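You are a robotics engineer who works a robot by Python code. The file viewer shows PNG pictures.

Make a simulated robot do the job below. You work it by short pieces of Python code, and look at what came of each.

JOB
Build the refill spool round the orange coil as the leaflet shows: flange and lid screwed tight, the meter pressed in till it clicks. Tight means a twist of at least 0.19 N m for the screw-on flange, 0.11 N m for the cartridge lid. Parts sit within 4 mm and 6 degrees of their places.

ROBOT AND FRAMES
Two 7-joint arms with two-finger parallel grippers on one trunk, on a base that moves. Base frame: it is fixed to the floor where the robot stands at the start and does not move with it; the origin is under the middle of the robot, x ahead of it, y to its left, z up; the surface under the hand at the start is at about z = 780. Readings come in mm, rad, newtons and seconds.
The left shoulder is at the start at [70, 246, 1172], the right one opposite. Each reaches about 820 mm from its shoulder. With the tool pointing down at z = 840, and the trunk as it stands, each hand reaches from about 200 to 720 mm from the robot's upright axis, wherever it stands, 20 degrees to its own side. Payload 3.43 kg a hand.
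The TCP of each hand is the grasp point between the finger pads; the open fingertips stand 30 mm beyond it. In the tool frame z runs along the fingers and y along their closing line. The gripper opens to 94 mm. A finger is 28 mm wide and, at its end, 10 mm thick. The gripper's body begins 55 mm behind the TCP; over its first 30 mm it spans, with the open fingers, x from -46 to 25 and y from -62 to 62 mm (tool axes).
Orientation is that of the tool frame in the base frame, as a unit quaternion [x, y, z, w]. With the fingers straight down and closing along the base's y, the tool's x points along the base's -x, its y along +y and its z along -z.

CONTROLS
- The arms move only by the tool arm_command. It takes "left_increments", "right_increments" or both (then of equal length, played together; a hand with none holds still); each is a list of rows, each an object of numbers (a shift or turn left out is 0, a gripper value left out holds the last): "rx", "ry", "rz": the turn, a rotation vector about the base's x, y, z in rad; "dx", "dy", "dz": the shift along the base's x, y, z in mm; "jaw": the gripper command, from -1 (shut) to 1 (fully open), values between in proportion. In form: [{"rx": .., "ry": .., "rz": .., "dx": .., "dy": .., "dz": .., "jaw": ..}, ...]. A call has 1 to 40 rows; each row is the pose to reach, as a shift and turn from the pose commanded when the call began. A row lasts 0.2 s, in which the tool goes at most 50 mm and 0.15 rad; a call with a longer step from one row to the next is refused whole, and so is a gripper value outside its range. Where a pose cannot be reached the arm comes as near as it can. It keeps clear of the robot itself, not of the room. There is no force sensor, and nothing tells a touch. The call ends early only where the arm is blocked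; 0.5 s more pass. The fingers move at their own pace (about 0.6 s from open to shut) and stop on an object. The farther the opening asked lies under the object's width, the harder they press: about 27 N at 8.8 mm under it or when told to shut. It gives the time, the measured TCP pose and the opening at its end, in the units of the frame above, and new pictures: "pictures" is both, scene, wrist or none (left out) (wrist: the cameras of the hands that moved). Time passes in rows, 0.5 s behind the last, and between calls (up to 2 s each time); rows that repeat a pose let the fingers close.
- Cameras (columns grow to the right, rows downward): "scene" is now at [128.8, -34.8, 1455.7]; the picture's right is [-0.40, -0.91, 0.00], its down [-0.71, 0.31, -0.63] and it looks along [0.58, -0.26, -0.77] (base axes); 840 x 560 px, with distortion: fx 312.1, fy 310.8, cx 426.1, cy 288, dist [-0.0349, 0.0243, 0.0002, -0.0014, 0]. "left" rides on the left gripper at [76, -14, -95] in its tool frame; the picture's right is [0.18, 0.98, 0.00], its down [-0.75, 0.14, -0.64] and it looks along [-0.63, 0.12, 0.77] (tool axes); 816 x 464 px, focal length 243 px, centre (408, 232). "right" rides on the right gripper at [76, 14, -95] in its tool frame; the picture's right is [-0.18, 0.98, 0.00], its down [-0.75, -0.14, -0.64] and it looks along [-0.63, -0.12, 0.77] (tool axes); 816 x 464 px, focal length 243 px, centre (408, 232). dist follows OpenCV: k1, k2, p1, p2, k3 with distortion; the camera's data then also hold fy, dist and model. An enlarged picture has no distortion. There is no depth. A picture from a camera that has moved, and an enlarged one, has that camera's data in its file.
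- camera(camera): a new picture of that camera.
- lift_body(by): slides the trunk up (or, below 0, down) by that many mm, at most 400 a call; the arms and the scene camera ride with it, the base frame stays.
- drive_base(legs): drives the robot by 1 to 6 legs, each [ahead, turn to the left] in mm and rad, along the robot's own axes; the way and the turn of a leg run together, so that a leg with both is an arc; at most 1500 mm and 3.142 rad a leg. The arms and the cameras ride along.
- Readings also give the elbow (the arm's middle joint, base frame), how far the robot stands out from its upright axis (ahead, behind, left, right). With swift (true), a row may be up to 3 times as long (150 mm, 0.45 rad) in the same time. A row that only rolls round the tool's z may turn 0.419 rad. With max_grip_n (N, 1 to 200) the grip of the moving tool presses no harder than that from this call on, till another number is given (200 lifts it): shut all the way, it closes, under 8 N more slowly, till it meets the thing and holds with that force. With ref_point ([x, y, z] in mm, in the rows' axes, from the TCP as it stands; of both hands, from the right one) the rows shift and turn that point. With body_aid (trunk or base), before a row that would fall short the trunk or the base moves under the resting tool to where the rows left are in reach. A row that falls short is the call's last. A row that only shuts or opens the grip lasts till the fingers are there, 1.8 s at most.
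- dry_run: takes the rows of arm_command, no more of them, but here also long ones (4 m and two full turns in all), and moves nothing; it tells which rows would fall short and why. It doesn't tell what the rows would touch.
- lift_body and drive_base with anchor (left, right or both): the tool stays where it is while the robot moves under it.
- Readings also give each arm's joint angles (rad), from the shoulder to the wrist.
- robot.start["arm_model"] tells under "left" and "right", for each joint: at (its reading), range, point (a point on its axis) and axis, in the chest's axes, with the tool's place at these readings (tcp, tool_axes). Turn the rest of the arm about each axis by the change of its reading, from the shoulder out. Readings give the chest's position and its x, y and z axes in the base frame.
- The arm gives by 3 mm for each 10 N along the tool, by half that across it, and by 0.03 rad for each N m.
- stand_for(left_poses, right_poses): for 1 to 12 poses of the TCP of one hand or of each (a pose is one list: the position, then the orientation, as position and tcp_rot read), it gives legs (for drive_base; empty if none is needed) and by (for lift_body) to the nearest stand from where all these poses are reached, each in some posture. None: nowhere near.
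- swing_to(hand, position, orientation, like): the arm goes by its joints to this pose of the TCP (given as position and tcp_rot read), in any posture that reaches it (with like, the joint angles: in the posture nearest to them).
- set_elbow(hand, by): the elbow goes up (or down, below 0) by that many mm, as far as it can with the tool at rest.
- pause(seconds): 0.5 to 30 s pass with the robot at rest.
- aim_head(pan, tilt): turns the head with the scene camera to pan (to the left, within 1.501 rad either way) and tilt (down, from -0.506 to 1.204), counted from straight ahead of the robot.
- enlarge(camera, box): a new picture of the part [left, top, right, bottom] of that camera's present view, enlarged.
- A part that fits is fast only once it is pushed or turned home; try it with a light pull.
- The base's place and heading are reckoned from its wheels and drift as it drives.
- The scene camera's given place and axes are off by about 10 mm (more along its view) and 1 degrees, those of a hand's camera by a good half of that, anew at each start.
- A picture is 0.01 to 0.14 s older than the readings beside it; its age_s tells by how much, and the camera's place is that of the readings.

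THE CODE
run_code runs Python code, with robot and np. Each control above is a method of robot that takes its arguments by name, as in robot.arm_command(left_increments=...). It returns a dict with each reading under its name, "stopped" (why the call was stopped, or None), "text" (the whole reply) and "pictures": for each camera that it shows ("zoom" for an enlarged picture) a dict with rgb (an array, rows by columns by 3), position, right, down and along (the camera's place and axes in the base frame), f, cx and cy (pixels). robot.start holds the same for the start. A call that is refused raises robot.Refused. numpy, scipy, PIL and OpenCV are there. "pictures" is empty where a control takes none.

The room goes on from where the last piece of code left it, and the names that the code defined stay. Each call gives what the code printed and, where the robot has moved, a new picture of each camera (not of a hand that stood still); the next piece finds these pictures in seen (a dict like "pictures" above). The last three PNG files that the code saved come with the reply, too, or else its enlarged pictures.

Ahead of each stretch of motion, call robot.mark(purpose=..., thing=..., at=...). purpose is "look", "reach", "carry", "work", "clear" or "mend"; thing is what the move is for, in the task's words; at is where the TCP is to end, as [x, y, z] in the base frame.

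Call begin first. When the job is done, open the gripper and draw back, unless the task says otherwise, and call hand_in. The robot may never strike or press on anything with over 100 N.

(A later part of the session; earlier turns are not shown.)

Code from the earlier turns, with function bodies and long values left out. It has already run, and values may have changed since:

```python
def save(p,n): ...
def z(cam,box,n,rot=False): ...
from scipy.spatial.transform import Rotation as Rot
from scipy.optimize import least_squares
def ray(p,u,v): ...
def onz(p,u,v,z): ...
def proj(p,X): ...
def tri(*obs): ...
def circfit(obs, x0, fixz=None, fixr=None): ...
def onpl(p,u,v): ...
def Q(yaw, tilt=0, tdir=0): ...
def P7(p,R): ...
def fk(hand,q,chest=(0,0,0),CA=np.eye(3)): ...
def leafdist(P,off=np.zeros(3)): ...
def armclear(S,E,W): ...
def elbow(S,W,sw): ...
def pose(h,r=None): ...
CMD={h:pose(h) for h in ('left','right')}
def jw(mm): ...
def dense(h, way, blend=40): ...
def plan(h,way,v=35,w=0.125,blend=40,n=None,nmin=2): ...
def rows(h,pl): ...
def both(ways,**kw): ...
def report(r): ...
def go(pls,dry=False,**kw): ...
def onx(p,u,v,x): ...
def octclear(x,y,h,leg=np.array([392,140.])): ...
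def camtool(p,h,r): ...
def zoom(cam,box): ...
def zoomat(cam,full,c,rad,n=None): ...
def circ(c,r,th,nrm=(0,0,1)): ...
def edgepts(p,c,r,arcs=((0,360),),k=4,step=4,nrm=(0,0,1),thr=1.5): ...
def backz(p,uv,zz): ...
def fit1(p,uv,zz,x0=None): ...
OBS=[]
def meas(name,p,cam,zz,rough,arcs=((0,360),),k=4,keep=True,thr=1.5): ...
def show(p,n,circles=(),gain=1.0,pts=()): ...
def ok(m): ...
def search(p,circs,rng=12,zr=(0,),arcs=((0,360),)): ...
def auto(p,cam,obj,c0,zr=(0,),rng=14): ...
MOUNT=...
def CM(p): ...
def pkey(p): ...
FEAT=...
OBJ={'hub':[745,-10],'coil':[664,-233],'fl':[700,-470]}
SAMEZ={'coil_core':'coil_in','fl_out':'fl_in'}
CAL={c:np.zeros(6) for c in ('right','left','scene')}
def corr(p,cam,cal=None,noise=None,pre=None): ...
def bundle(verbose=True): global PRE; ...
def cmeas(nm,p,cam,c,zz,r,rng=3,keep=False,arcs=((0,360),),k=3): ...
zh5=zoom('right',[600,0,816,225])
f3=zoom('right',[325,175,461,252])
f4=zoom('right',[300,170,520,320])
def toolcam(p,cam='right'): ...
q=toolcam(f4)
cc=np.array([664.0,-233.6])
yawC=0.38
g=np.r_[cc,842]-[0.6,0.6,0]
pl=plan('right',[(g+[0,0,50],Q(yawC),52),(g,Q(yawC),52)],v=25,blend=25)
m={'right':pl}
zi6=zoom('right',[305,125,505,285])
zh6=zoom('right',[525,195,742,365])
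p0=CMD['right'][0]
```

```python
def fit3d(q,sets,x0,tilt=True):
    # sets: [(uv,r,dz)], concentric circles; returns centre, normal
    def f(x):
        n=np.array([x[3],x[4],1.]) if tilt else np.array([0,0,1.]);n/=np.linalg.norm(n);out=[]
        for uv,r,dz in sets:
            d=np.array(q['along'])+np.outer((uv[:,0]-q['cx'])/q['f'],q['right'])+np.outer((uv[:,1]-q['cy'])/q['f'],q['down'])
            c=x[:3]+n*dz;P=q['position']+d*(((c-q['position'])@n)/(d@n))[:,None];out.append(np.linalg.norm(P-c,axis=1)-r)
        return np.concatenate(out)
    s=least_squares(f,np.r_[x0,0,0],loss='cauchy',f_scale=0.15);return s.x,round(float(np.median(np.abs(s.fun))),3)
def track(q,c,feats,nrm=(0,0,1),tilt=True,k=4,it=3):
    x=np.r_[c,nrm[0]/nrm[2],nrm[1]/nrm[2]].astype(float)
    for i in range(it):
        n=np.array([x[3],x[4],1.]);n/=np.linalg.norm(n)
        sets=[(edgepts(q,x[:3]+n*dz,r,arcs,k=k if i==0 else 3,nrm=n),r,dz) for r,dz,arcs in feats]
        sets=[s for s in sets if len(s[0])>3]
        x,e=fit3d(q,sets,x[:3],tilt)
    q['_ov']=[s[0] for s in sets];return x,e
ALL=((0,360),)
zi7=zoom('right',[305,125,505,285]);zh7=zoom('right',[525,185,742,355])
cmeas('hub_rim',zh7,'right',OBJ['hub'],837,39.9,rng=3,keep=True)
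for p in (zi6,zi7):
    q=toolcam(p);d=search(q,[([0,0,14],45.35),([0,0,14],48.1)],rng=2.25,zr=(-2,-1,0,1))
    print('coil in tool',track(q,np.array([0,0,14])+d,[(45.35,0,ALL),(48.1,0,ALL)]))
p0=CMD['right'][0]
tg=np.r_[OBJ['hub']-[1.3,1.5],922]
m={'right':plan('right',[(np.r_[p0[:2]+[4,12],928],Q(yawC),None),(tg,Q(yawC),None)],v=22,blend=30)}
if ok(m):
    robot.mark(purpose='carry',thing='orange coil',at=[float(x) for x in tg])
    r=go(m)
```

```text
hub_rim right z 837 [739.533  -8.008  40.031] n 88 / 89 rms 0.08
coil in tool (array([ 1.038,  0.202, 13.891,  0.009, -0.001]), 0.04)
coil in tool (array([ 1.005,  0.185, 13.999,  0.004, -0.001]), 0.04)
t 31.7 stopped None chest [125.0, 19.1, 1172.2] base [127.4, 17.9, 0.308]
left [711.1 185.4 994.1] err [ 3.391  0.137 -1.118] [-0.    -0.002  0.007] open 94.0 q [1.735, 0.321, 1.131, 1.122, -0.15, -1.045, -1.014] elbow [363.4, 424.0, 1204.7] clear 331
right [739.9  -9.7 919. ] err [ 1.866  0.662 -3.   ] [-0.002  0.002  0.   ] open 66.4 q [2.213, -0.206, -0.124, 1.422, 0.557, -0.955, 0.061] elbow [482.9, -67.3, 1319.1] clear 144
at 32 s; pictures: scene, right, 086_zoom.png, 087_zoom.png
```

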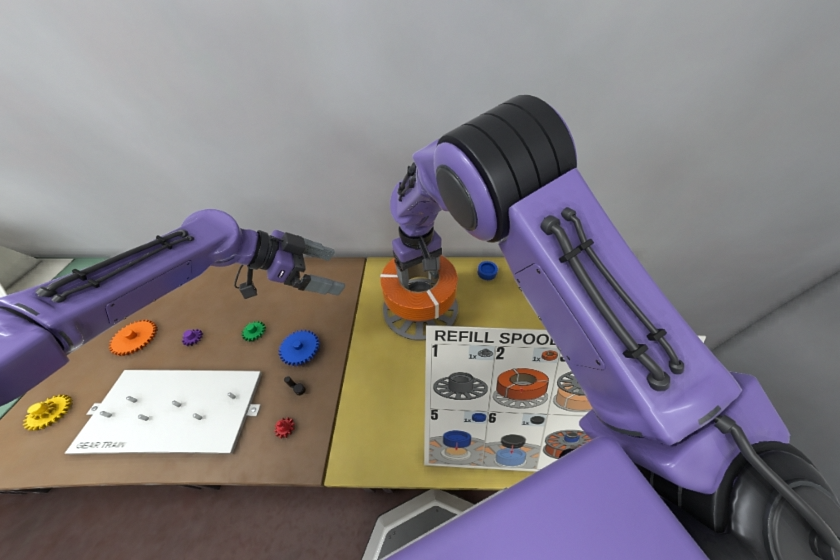

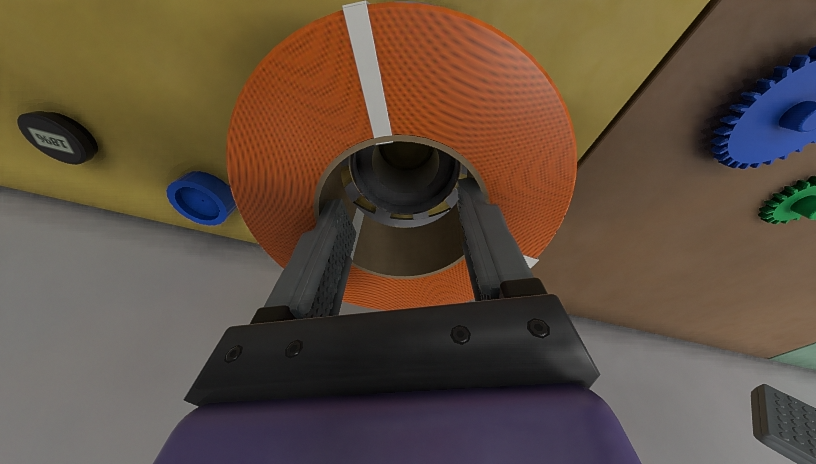

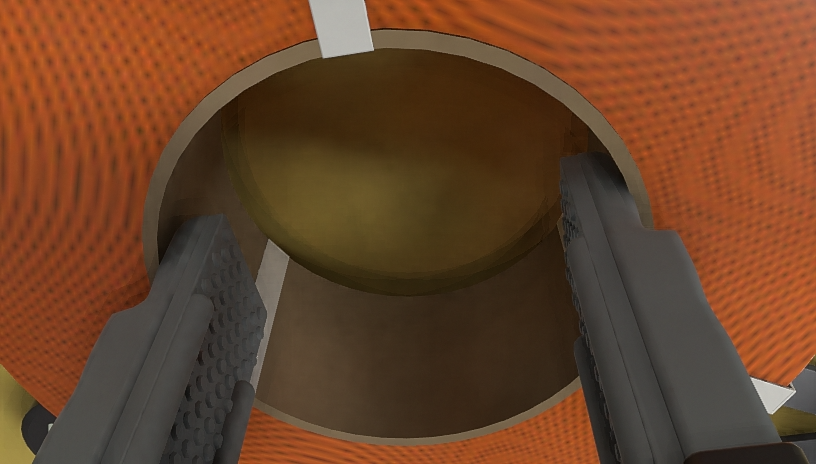

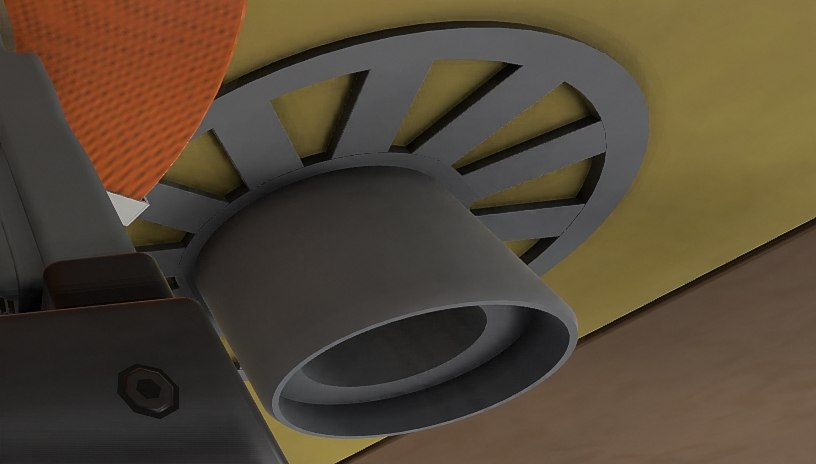

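```python
R8=seen['right'];L8=robot.camera(camera='left')['pictures']['left']
zi8=zoom('right',[305,125,505,285]);zh8=zoom('right',[335,135,471,230])
zl8=zoom('right',[150,160,286,237]);zm8=zoom('right',[0,98,136,175])
lh8=zoom('left',[300,0,500,215])
q=toolcam(zi8);print('coil',track(q,[1,0.2,14],[(45.35,0,ALL),(48.1,0,ALL)]))
q=toolcam(zh8);d=search(q,[([0,0,82],39.95),([0,0,94],27.1)],rng=4,zr=(-2,-1,0,1,2));print(d)
print('hub',track(q,np.array([0,0,82])+d,[(39.95,0,((70,290),)),(27.1,12,((60,300),))],tilt=False))
show(q,'a.png',gain=2.5);save(lh8,'b.png')
```

```text
coil (array([ 1.005,  0.182, 14.154, -0.005, -0.   ]), 0.04)
[ 1.25  1.25 -2.  ]
hub (array([ 0.341,  0.828, 81.093,  0.   ,  0.   ]), 0.05)
at 35 s; pictures: a.png, b.png
```

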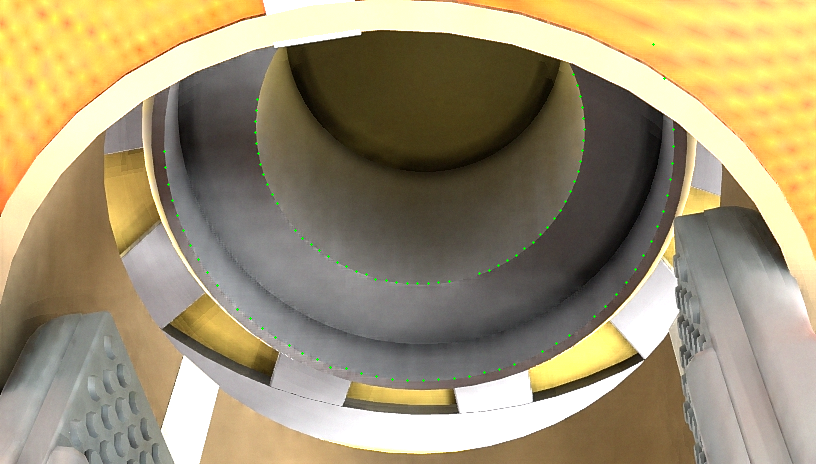

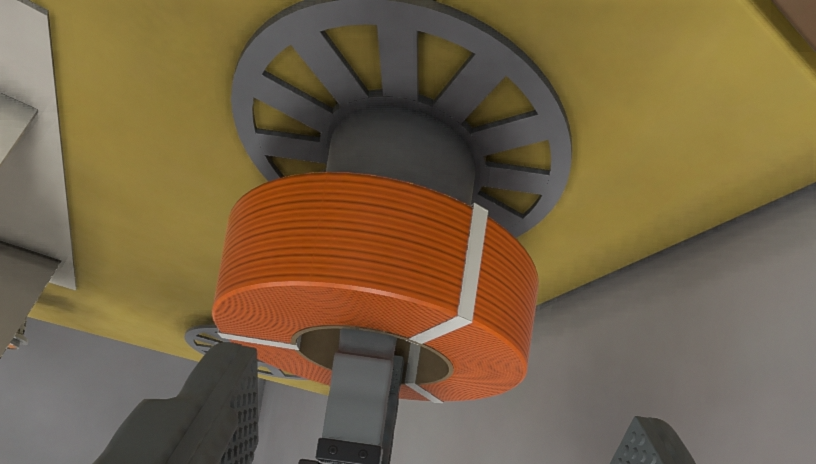

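```python
p0=CMD['right'][0]
tg=p0+[0.2,0.7,-49.5]
m={'right':plan('right',[(p0+[0.2,0.7,-8],Q(yawC),None),(tg,Q(yawC),None)],v=8,blend=4)}
robot.mark(purpose='carry',thing='orange coil',at=[float(x) for x in tg])
r=go(m)
zi9=zoom('right',[305,125,505,285])
q=toolcam(zi9);print('coil',track(q,[1,0.2,14],[(45.35,0,ALL),(48.1,0,ALL)]))
d=search(q,[([0,0,32],39.95),([0,0,44],27.1)],rng=3,zr=(-2,-1,0,1,2))
print('hub',track(q,np.array([0,0,32])+d,[(39.95,0,((110,250),)),(27.1,12,ALL)],tilt=False))
show(q,'a.png',gain=2)
```

```text
t 37.7 stopped None chest [124.9, 19.1, 1172.2] base [127.4, 17.9, 0.308]
left [711.  185.4 994.2] err [ 3.291  0.137 -1.018] [-0.    -0.002  0.007] open 94.0 q [1.735, 0.321, 1.131, 1.122, -0.15, -1.045, -1.014] elbow [365.6, 422.2, 1204.2] clear 331
right [738.8  -9.2 870.2] err [ 0.566  0.462 -2.3  ] [-0.     0.002  0.002] open 66.5 q [2.094, -0.199, -0.126, 1.381, 0.534, -0.86, 0.033] elbow [497.1, -61.6, 1289.4] clear 117
coil (array([ 0.967,  0.182, 14.224, -0.007, -0.001]), 0.041)
hub (array([-0.126,  0.057, 31.116,  0.   ,  0.   ]), 0.052)
at 38 s; pictures: scene, right, a.png
```

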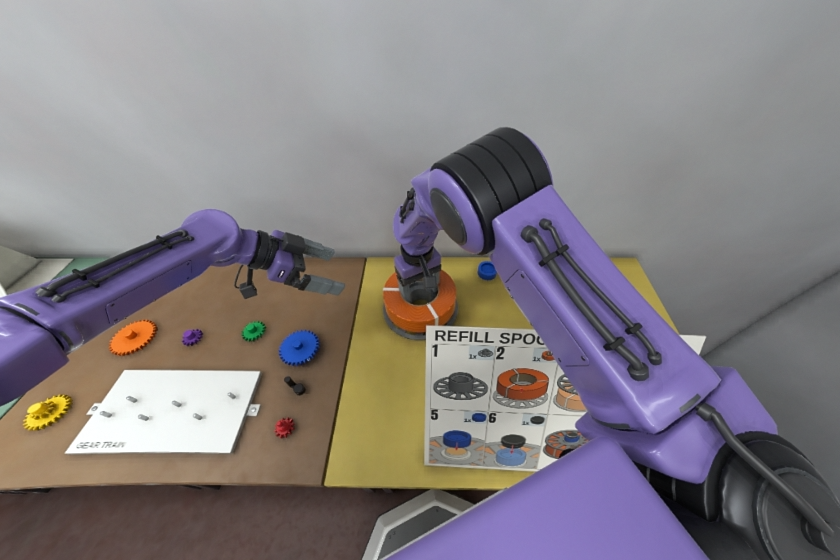

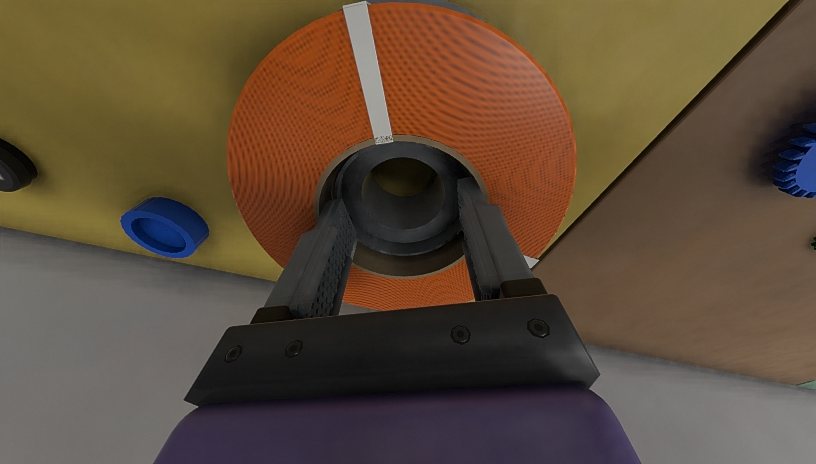

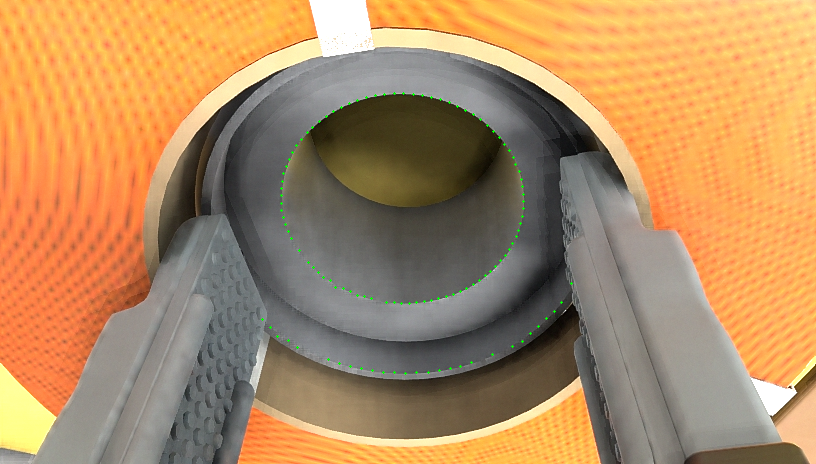

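```python
p0=CMD['right'][0];R_=Q(yawC)
pl=[(p0+[0,0,-0.3],R_,jw(74)),(p0+[0,0,-0.8],R_,jw(70.5)),(p0+[0,0,-1.4],R_,jw(67)),(p0+[0,0,-2],R_,jw(63.5)),(p0+[0,0,-1],R_,jw(58)),(p0+[0,0,5],R_,jw(50)),(p0+[0,-1,16],R_,jw(42)),(p0+[0,-3,26],R_,jw(36))]
robot.mark(purpose='clear',thing='orange coil',at=[float(x) for x in pl[-1][0]])
r=go({'right':pl})
L10=robot.camera(camera='left')['pictures']['left']
lh10=zoom('left',[305,0,495,175]);save(lh10,'a.png')
```

```text
t 50.4 stopped None chest [124.0, 19.2, 1170.7] base [127.4, 17.9, 0.308]
left [707.6 184.7 995.8] err [-0.109 -0.563  0.582] [-0.001 -0.002  0.004] open 94.0 q [1.735, 0.321, 1.131, 1.121, -0.15, -1.045, -1.014] elbow [362.6, 421.6, 1206.5] clear 331
right [738.2 -12.2 898.3] err [-0.034  0.462 -0.2  ] [-0.001  0.004  0.002] open 36.3 q [2.162, -0.192, -0.12, 1.407, 0.536, -0.915, 0.047] elbow [490.6, -67.7, 1304.6] clear 132
at 50 s; pictures: scene, right, a.png
```

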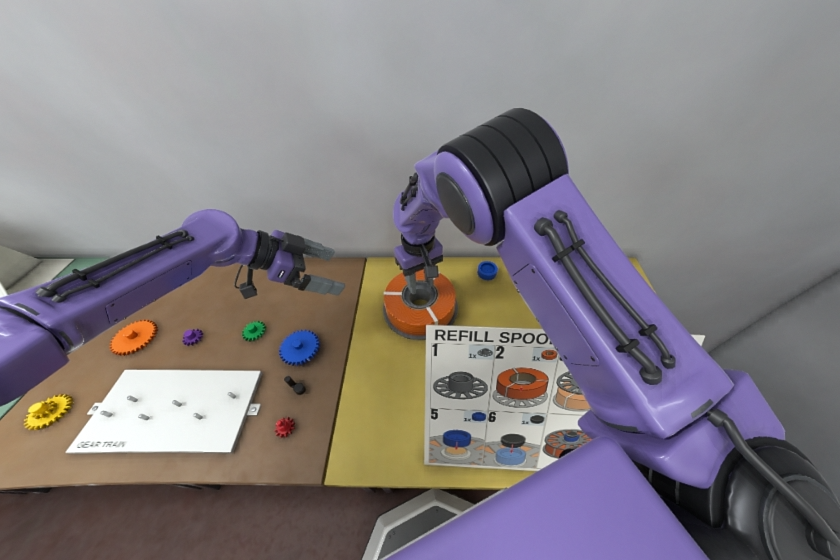

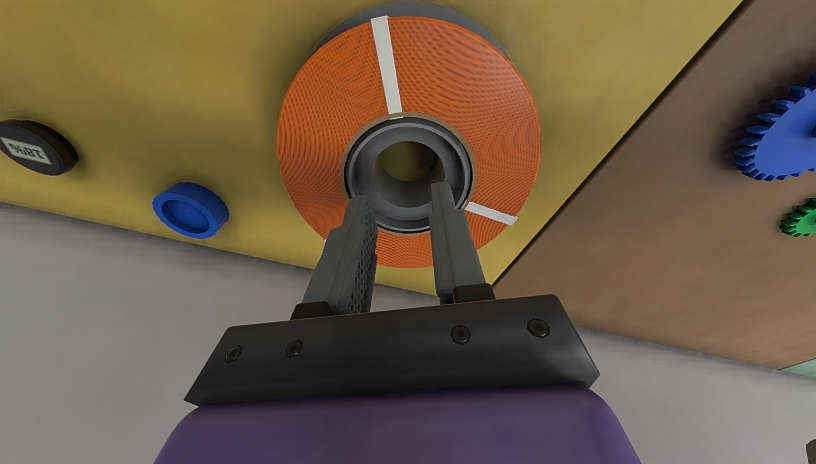

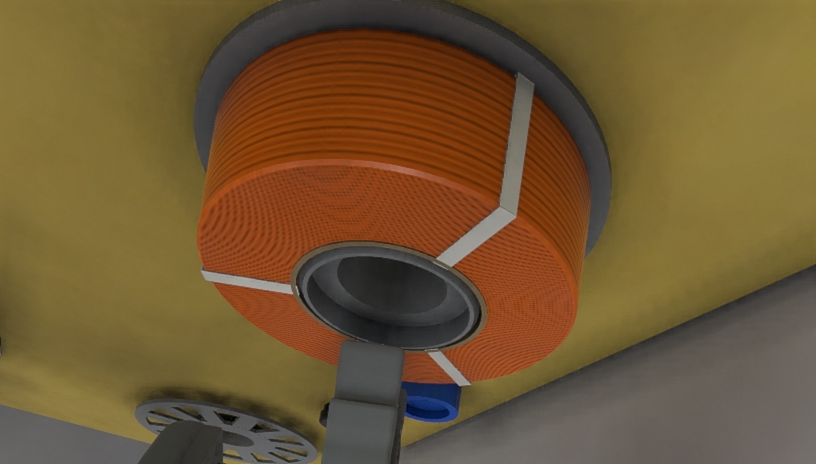

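```python
R10=seen['right']
zh10=zoom('right',[330,102,486,244])
cmeas('hub_rim',zh10,'right',OBJ['hub'],837,39.9,rng=3);cmeas('hub_bore',zh10,'right',OBJ['hub'],825,27.1,rng=3)
q=toolcam(zh10);d=search(q,[([0,0,61],48.1)],rng=5,zr=(-2,-1,0,1,2))
print('coil',track(q,np.array([0,0,61])+d,[(48.1,0,ALL),(45.35,0,ALL)]))
d=search(q,[([0,0,60],39.95),([0,0,72],27.1)],rng=5,zr=(-2,-1,0,1,2))
print('hub',track(q,np.array([0,0,60])+d,[(39.95,0,ALL),(27.1,12,ALL)],tilt=False))
zl10=zoom('right',[130,170,266,247]);zm10=zoom('right',[0,108,136,185])
yawF=1.9
tg=np.r_[OBJ['fl']-[0.5,0.6],862]
m={'right':plan('right',[((728,-200,905),Q(0.95),25),((705,-440,895),Q(1.8),16),(tg,Q(yawF),16)],v=38,blend=50)}
if ok(m):
    robot.mark(purpose='reach',thing='screw-on flange',at=[float(x) for x in tg])
    r=go(m)
```

```text
hub_rim right z 837 [739.389  -9.923  39.94 ] n 74 / 76 rms 0.06
hub_bore right z 825 [739.405  -9.951  27.163] n 81 / 81 rms 0.07
coil (array([-1.589,  2.872, 61.302, -0.001, -0.003]), 0.042)
hub (array([-1.367,  2.891, 60.299,  0.   ,  0.   ]), 0.05)
t 53.9 stopped None chest [124.0, 19.2, 1171.2] base [127.4, 17.9, 0.308]
left [707.6 184.7 996. ] err [-0.109 -0.563  0.782] [-0.001 -0.002  0.004] open 94.0 q [1.735, 0.321, 1.131, 1.122, -0.152, -1.044, -1.014] elbow [361.4, 422.0, 1206.4] clear 330
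right [ 700.3 -469.8  863.2] err [-0.532 -0.433  1.2  ] [-0.002  0.004  0.002] open 16.9 q [2.407, 0.955, -0.347, 1.326, -0.264, -0.918, -1.93] elbow [457.7, -387.6, 1272.1] clear 125
at 54 s; pictures: scene, right, 104_zoom.png, 105_zoom.png, 106_zoom.png
```

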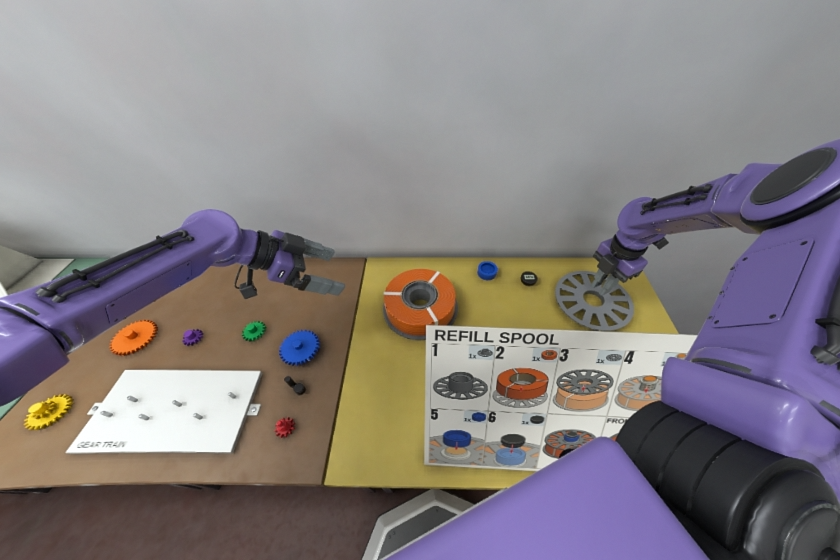

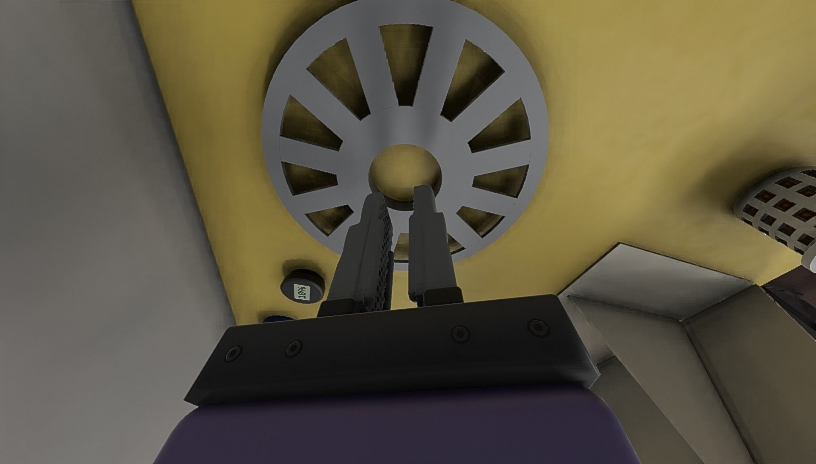

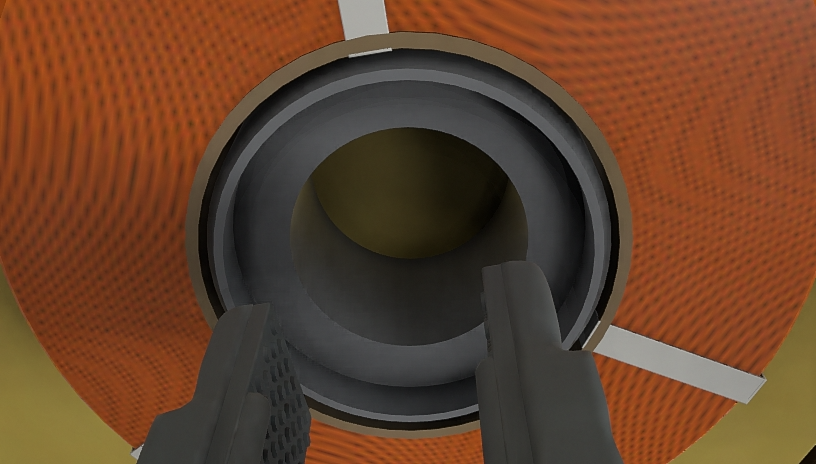

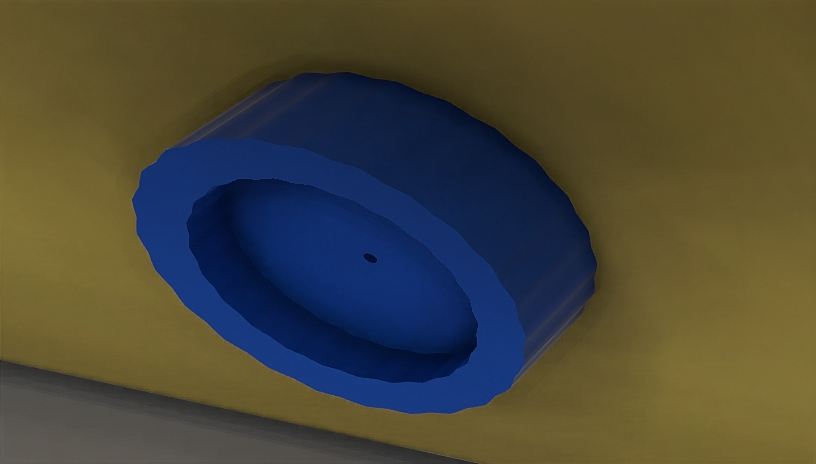

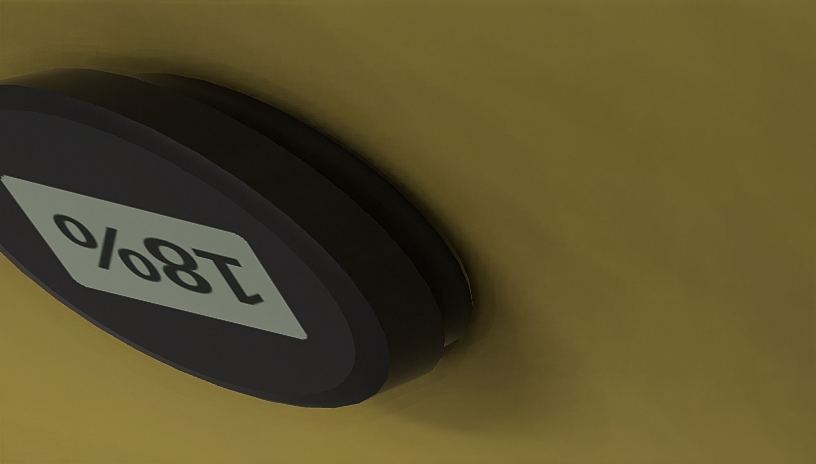

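```python
R11=seen['right'];S11=seen['scene']
zf11=zoom('right',[340,135,476,225]);zk11=zoom('right',[680,155,816,280]);zm11=zoom('right',[240,255,376,332]);zF11=zoom('right',[255,0,555,275])
sh11=zoom('scene',[370,260,480,345]);sl11=zoom('scene',[450,235,590,328])
cmeas('fl_in',zf11,'right',OBJ['fl'],793.3,27.15,rng=3,keep=True)
q=toolcam(zf11);d=search(q,[([0,0,69],27.15)],rng=4,zr=(-2,-1,0,1,2))
xf,e=track(q,np.array([0,0,69])+d,[(27.15,0,ALL)],tilt=False);print('flange in tool',xf,e)
# depth of the bore: its lower edge
for dz in np.arange(12,18.1,.5):
    uv=edgepts(q,xf[:3]+[0,0,dz],27.15,((130,230),),k=3)
    if len(uv)>5: print(dz,len(uv),round(float(np.median(np.linalg.norm(backz(q,uv,xf[2]+dz)[:,:2]-xf[:2],axis=1))),2),end=' | ')
show(q,'a.png',gain=1.6);show(zk11,'b.png',gain=1.5);show(zF11,'c.png',gain=1.5)
```

```text
fl_in right z 793.3 [ 699.704 -468.157   27.38 ] n 72 / 73 rms 0.03
flange in tool [-1.513  0.655 68.069  0.     0.   ] 0.033
12.0 9 26.96 | 12.5 12 26.93 | 13.0 12 27.27 | 14.0 8 26.7 | 14.5 13 26.9 | 15.0 13 27.2 | 15.5 15 27.53 | 16.5 7 27.2 | 17.0 6 27.51 | 17.5 6 27.34 | 18.0 8 27.63 |
at 54 s; pictures: a.png, b.png, c.png
```

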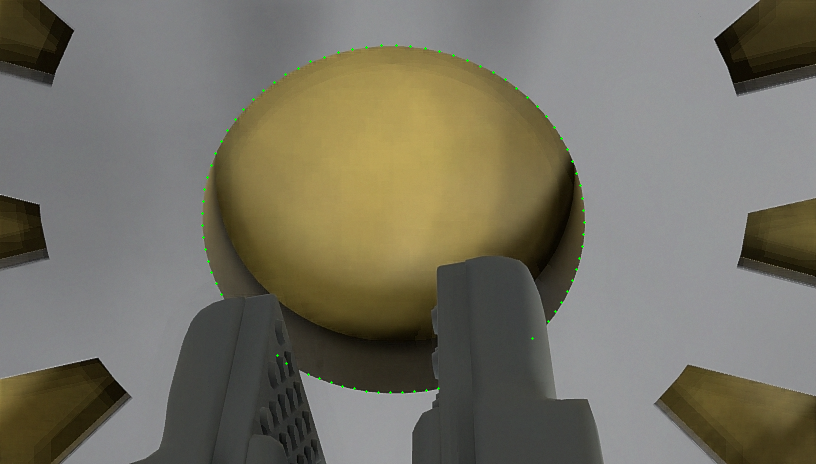

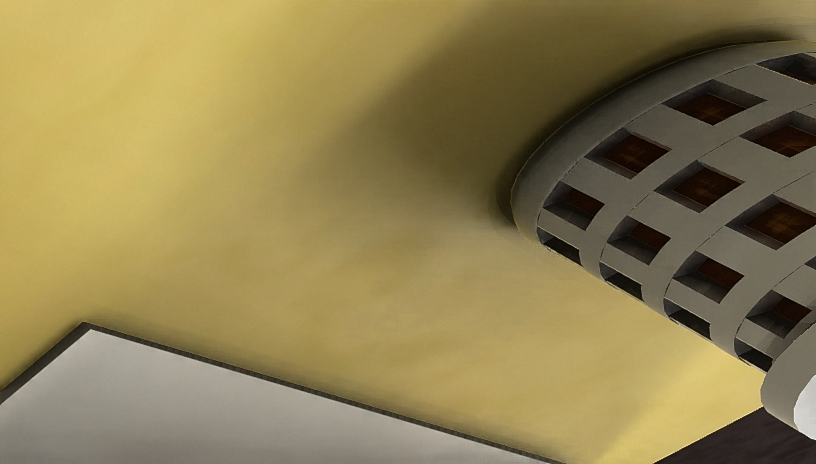

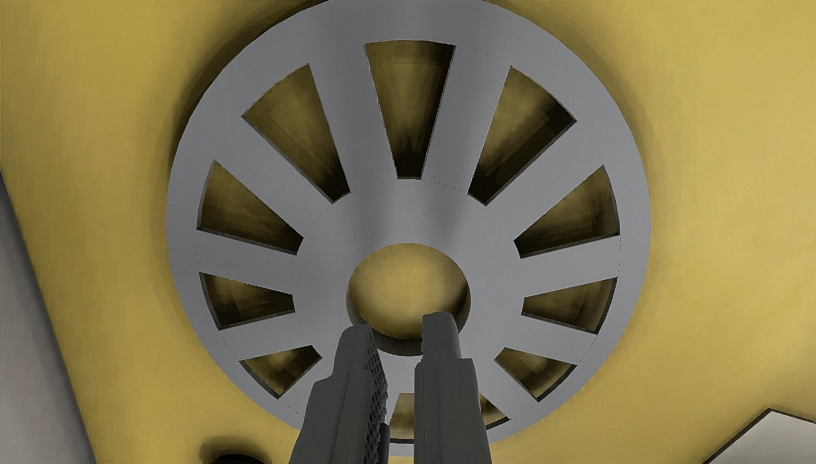

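```python
p0,R_=CMD['right']
g=p0+R_.apply([xf[0]-0.7,xf[1]-0.2,xf[2]-17.2])
pl=plan('right',[(g+[0,0,25],R_,None),(g,R_,None)],v=16,blend=10)
pl+=[(g,R_,jw(16)),(g,R_,jw(45))]
robot.mark(purpose='reach',thing='screw-on flange',at=[float(x) for x in g])
r=go({'right':pl})
zf12=zoom('right',[335,160,481,260])
q=toolcam(zf12);d=search(q,[([0,0,17],27.15)],rng=3,zr=(-2,-1,0,1,2))
print('flange in tool',track(q,np.array([0,0,17])+d,[(27.15,0,ALL)]))
show(q,'a.png',gain=1.6)
```

```text
t 60.3 stopped None chest [124.2, 19.0, 1171.1] base [127.4, 17.9, 0.308]
left [707.7 184.6 995.9] err [-0.009 -0.663  0.682] [-0.003 -0.003  0.006] open 94.0 q [1.735, 0.321, 1.131, 1.121, -0.152, -1.044, -1.014] elbow [361.4, 422.0, 1206.4] clear 331
right [ 701.  -466.7  811.9] err [1.314 0.72  0.769] [-0.002  0.004  0.002] open 29.1 q [2.189, 0.997, -0.201, 1.251, -0.281, -0.841, -1.957] elbow [471.9, -388.9, 1238.0] clear 99
flange in tool (array([ 1.57 ,  0.128, 16.827,  0.001, -0.001]), 0.017)
at 61 s; pictures: scene, right, a.png
```

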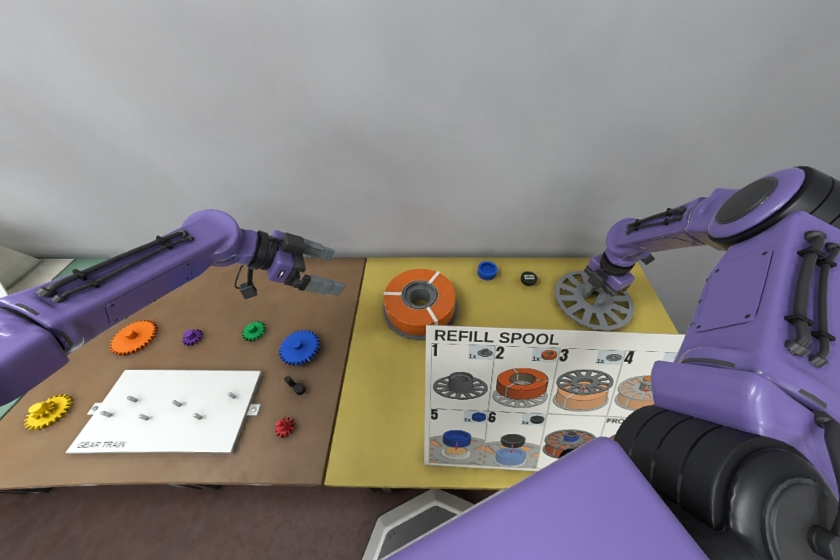

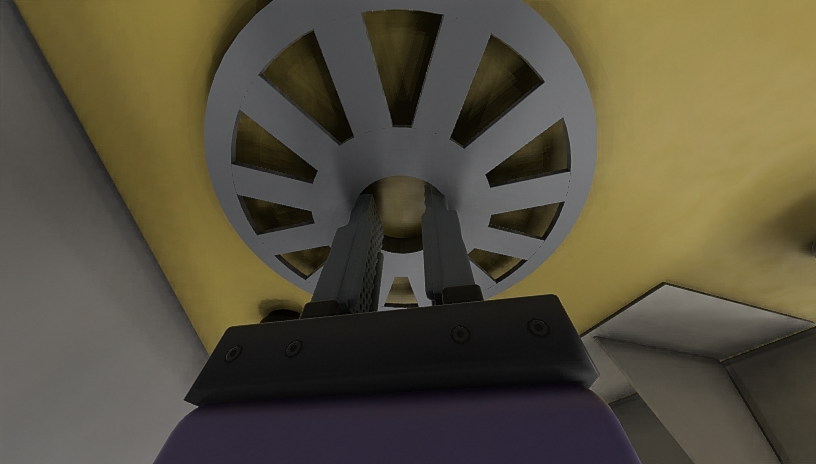

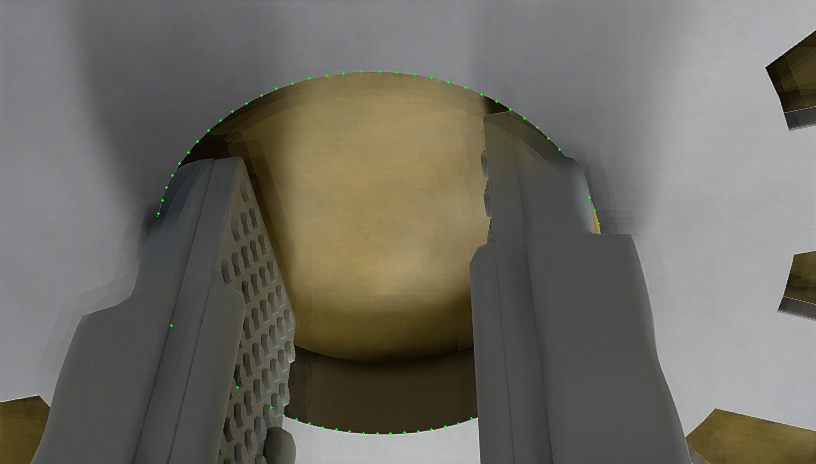

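```python
cmeas('hub_rim',zh10,'right',OBJ['hub'],837,39.9,rng=3,keep=True);cmeas('hub_bore',zh10,'right',OBJ['hub'],825,27.1,rng=3,keep=True)
# the hub may have shifted under the coil: give it its own entry
OBS[:]=[((o[0].replace('hub_','hub2_'),)+o[1:]) if o[1] is zh10 else o for o in OBS]
FEAT['hub2_rim']=('hub2',837,39.9);FEAT['hub2_bore']=('hub2',825,27.1);OBJ['hub2']=np.array([739.4,-9.9]);SAMEZ['hub2_rim']='hub_rim';SAMEZ['hub2_bore']='hub_bore'
cmeas('fl_out',zF11,'right',OBJ['fl'],795,99.2,rng=3,keep=True)
bundle()
q=toolcam(zf12);print('flange in tool',track(q,[1.5,.1,16.8],[(FEAT['fl_in'][2],0,ALL)]))
p0,R_=CMD['right']
for yawH in (3.2,3.0,2.8):
    tg=np.r_[OBJ['hub2']-[0.3,0.3],880]
    m={'right':plan('right',[(np.r_[p0[:2]+[0,6],890],Q(2.0),None),((735,-60,892),Q(yawH-0.15),None),(tg,Q(yawH),None)],v=32,blend=40)}
    if ok(m): print('ok',yawH);break
```

```text
hub_rim right z 837 [739.389  -9.923  39.94 ] n 74 / 76 rms 0.06
hub_bore right z 825 [739.405  -9.951  27.163] n 81 / 81 rms 0.07
fl_out right z 795 [ 699.995 -469.182   98.722] n 70 / 70 rms 0.10
  res coil_bot right (np.float64(575.9), np.float64(-158.8), np.float64(1214.9)) 0.52
  res base_out scene (np.float64(255.8), np.float64(23.9), np.float64(1455.5)) 0.78
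  res hub_rim scene (np.float64(128.8), np.float64(-34.8), np.float64(1455.7)) 0.77
  res base_out right (np.float64(378.1), np.float64(-306.1), np.float64(1215.9)) 0.9
  finger [ 0.101 -0.111]
  finger [-0.096 -0.026]
  finger [0.018 0.117]
  finger [ 0.077 -0.067]
  finger [0.092 0.132]
  finger [-0.005  0.082]
right [ 4.87  -6.137 -3.014] [ 2.662 -8.532 -3.219] sd [0.243 0.222 0.728] [0.782 1.251 1.342]
left [-3.506 -1.647  5.696] [-3.281  1.672 -5.751] sd [0.779 0.712 0.894] [1.117 1.483 1.298]
scene [ 6.046 -1.47   0.641] [-4.306 -8.729 15.642] sd [1.208 0.968 1.265] [1.387 1.782 1.964]
pre [ 1.566 -1.708  0.007] finger [13.508  1.129]
coil [ 661.705 -230.473] sd [0.413 0.296]
fl [ 700.401 -468.671] sd [0.542 0.411]
hub [738.982  -9.174] sd [0.562 0.405]
hub2 [738.981 -10.028] sd [0.839 0.68 ]
base_out [783.731  98.964] sd [0.662 0.128]
coil_bot [778.179  46.067] sd [0.982 0.293]
coil_core [832.707  48.147] sd [30.     0.064]
coil_in [832.707  45.361] sd [0.639 0.061]
fl_in [794.035  27.134] sd [0.639 0.041]
fl_out [794.035  99.108] sd [30.     0.141]
hub2_bore [825.784  27.085] sd [30.     0.129]
hub2_rim [837.759  39.818] sd [30.     0.192]
hub_bore [825.784  27.061] sd [0.645 0.038]
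hub_rim [837.759  39.913] sd [0.641 0.052]
noise max [0.765 0.853 0.702 1.551 0.846 1.639]
flange in tool (array([ 1.749,  0.158, 16.587, -0.001,  0.002]), 0.022)
ok 3.2
at 63 s; pictures: scene
```

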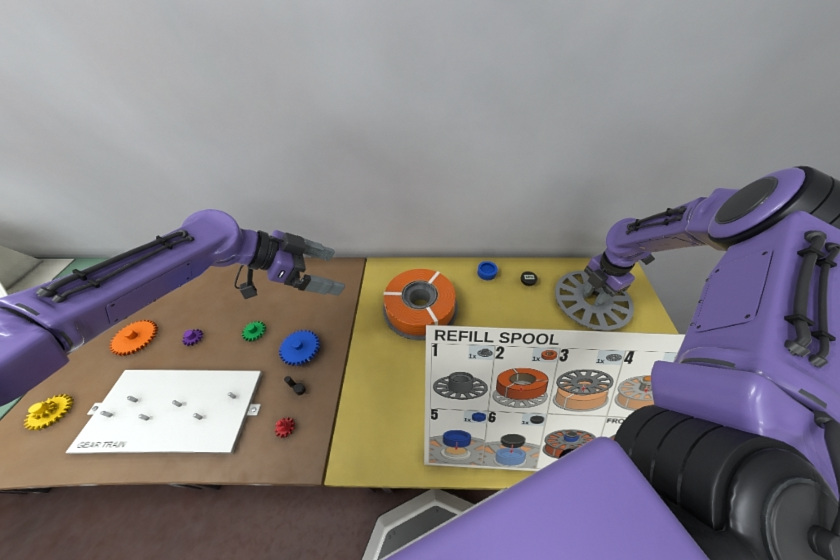

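```python
yawH=3.2;fo=np.array([1.7,0.15,0])
tg=np.r_[OBJ['hub2']-[0.3,0.3],879]-Q(yawH).apply(fo)
m={'right':plan('right',[(np.r_[p0[:2]+[0,6],890],Q(2.0),None),((735,-60,892),Q(yawH-0.15),None),(tg,Q(yawH),None)],v=30,blend=40)}
if ok(m):
    robot.mark(purpose='carry',thing='screw-on flange',at=[float(x) for x in tg])
    r=go(m)
    zf13=zoom('right',[335,130,481,260]);zF13=zoom('right',[200,0,600,310])
    L13=robot.camera(camera='left')['pictures']['left'];lh13=zoom('left',[300,0,500,185])
    q=toolcam(zf13);print('flange in tool',track(q,[1.7,.1,16.6],[(27.13,0,ALL)]))
    show(q,'a.png',gain=2);save(lh13,'b.png')
```

```text
t 69.5 stopped None chest [124.4, 19.4, 1171.1] base [127.4, 17.9, 0.308]
left [707.9 184.9 995.8] err [ 0.191 -0.363  0.582] [-0.003 -0.003  0.006] open 94.0 q [1.735, 0.321, 1.131, 1.122, -0.152, -1.044, -1.014] elbow [361.4, 422.0, 1206.4] clear 331
right [738.4  -6.3 878.6] err [ 1.425  3.978 -0.4  ] [-0.    -0.    -0.002] open 29.4 q [2.051, 0.264, 0.401, 1.388, -0.415, -0.969, -2.175] elbow [534.4, -175.2, 1279.2] clear 135
flange in tool (array([ 1.777,  0.186, 16.359,  0.002,  0.002]), 0.035)
at 71 s; pictures: scene, right, a.png, b.png
```

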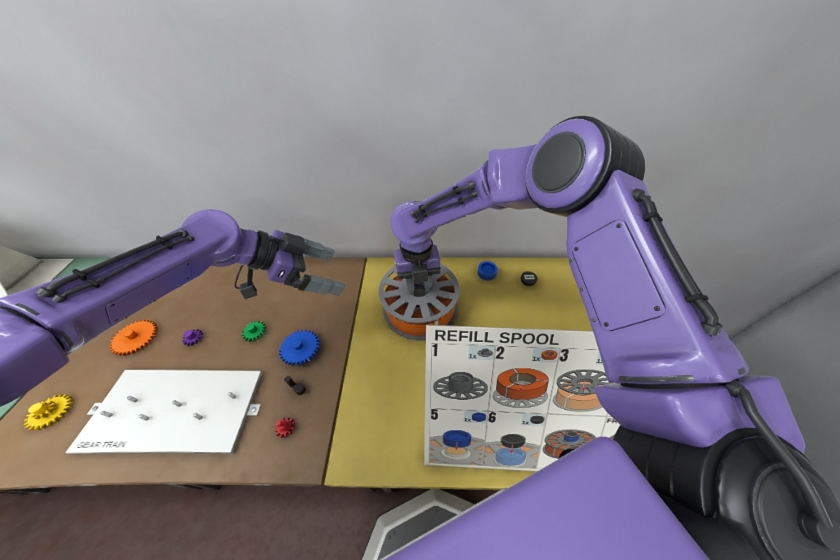

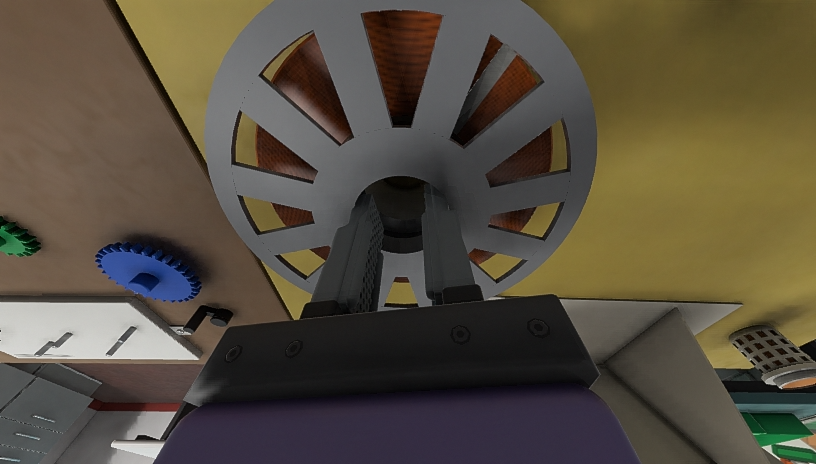

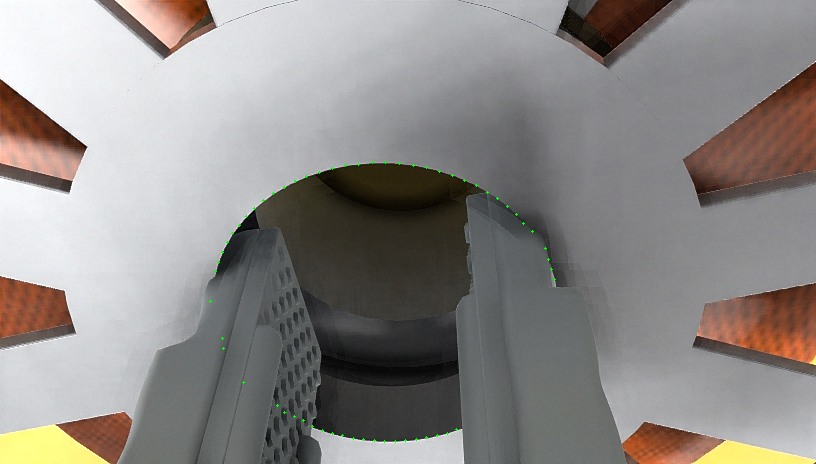

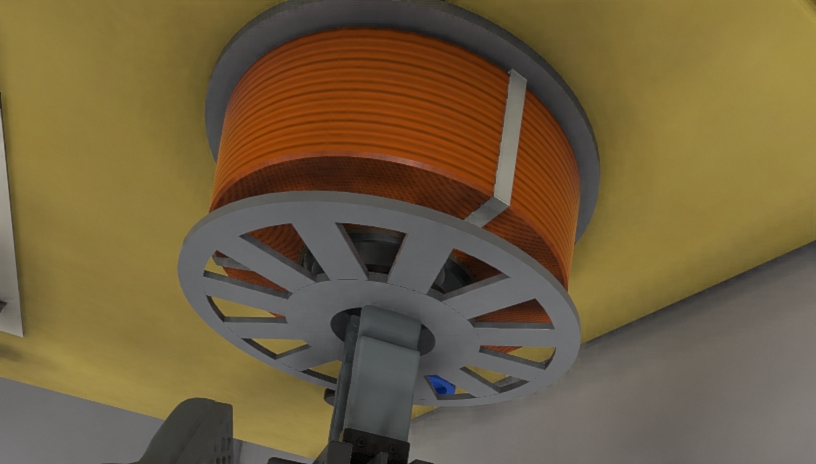

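```python
r=robot.camera(camera='right');print({k:v for k,v in r.items() if k.startswith('right') or k=='clock'})
R13=r['pictures']['right'];print(R13['position'])
# coil outer top edge as seen earlier (radius reference)
q=toolcam(R10);uv=edgepts(q,[-1.59,2.87,61.6],89.3,((60,120),(240,300)),k=3);print('coil r',np.median(np.linalg.norm(backz(q,uv,61.6)[:,:2]-[-1.59,2.87],axis=1)))
zF13=zoom('right',[215,0,585,290]);zf13=zoom('right',[335,168,471,260])
q=toolcam(zF13)
pts=[]
for zz in (42.5,):
    uv=edgepts(q,[1.7,3,zz],89.3,ALL,k=14,step=2,thr=3);P=backz(q,uv,zz)
    img=np.asarray(q['rgb'],float);good=[]
    for (u,v),X in zip(uv,P):
        d=(X[:2]-[1.7,3]);d/=np.linalg.norm(d);a,b=proj(q,[np.r_[X[:2]-2.5*d,zz],np.r_[X[:2]+2.5*d,zz]])
        try: ca=img[int(a[1]),int(a[0])];cb=img[int(b[1]),int(b[0])]
        except: continue
        if ca[0]>1.6*ca[1] and cb[1]>1.5*cb[2] and cb[0]<1.35*cb[1]: good.append((u,v))
    good=np.array(good);print(len(good),fit3d(q,[(good,89.3,0)],[1.7,3,zz],tilt=False))
q['_ov']=[good];show(q,'a.png',gain=1.8)
q=toolcam(zf13);show(q,'b.png',gain=3,circles=[([1.7,3,53],27.07),([1.7,3,53],39.9)])
```

```text
{}
[814.7 -18.4 973.4]
coil r 89.1533405548704
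33 (array([ 2.554,  0.969, 42.528,  0.   ,  0.   ]), 0.096)
at 73 s; pictures: a.png, b.png
```

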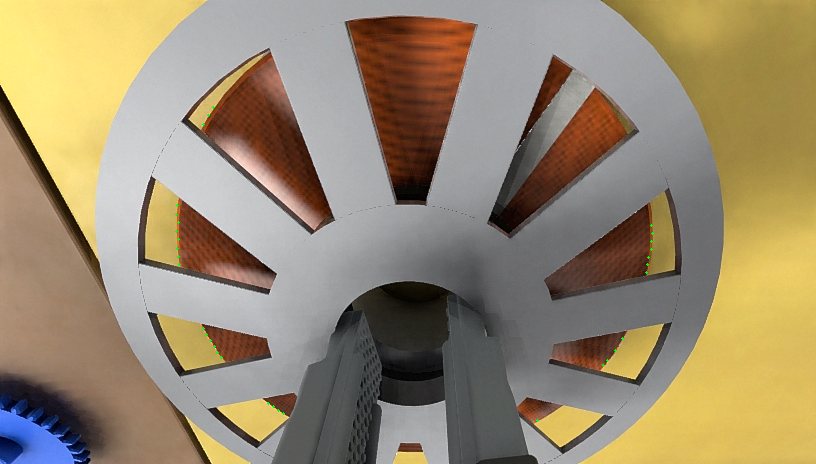

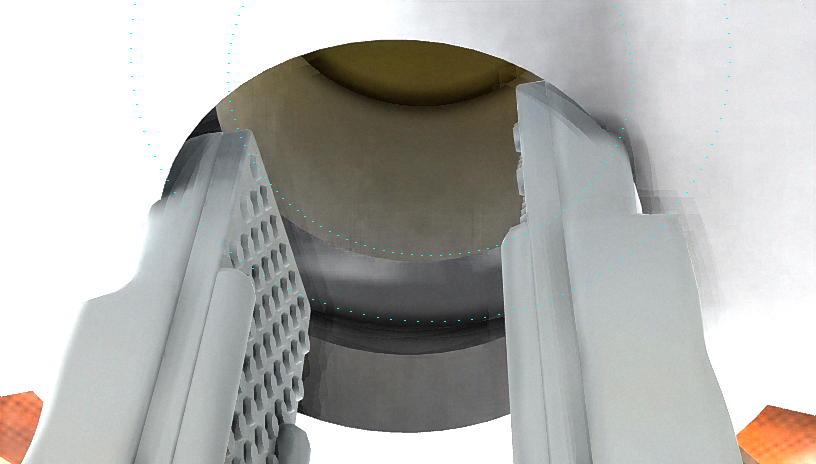

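```python
q=toolcam(zf13)
uvb=edgepts(q,[1.0,1.0,53.3],27.07,((140,215),(250,275)),k=8,step=2,thr=0.8)
print(len(uvb),fit3d(q,[(uvb,27.07,0)],[1,1,53.3],tilt=False))
for zz in (52.5,53,53.5,54):
    P=backz(q,uvb,zz)[:,:2];s=least_squares(lambda x:np.linalg.norm(P-x,axis=1)-27.07,[1,1],loss='cauchy',f_scale=.15);print(zz,s.x,np.median(np.abs(s.fun)))
q['_ov']=[uvb];show(q,'a.png',gain=3)
# side view from the left camera and the scene camera: flange rim against coil
L13=robot.camera(camera='left')['pictures']['left'];lh13=zoom('left',[300,0,500,185]);sh13=zoom('scene',[370,255,480,345])
for p,cam in ((lh13,'left'),(sh13,'scene')):
    q=corr(p,cam);az0=np.degrees(np.arctan2(q['position'][1]+10,q['position'][0]-739))
    d=search(q,[([739,-10,862],27.13),([739,-10,862],99.1)],rng=4,zr=(-2,-1,0,1,2))
    print(cam,'flange',track(q,np.array([739,-10,862])+d,[(27.13,0,ALL),(99.1,0,((az0+80,az0+280),)),(99.1,-4,((az0-70,az0+70),))],tilt=False))
    o=q['_ov']
    d=search(q,[([739,-10,783.7],99.1)],rng=4,zr=(-1,0,1),arcs=((az0-100,az0+100),))
    print(cam,'base',track(q,np.array([739,-10,783.7])+d,[(99.1,0,((az0-115,az0-85),(az0+85,az0+115))),(99.1,-4,((az0-70,az0+70),))],tilt=False))
    q['_ov']+=o;show(q,'b.png' if cam=='left' else 'c.png',gain=1.6)
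```

```text
43 (array([ 1.771,  1.044, 52.008,  0.   ,  0.   ]), 0.081)
52.5 [1.417 0.911] 0.07494797933873087
53 [1.055 0.778] 0.09041983389051822
53.5 [0.691 0.649] 0.10297213653531401
54 [0.327 0.53 ] 0.12519771276430092
left flange (array([739.928,  -7.473, 861.427,   0.   ,   0.   ]), 0.155)
left base (array([740.125,  -8.748, 783.191,   0.   ,   0.   ]), 0.055)
scene flange (array([740.194,  -8.109, 860.469,   0.   ,   0.   ]), 0.08)
scene base (array([740.201,  -9.16 , 782.716,   0.   ,   0.   ]), 0.082)
at 76 s; pictures: a.png, b.png, c.png
```

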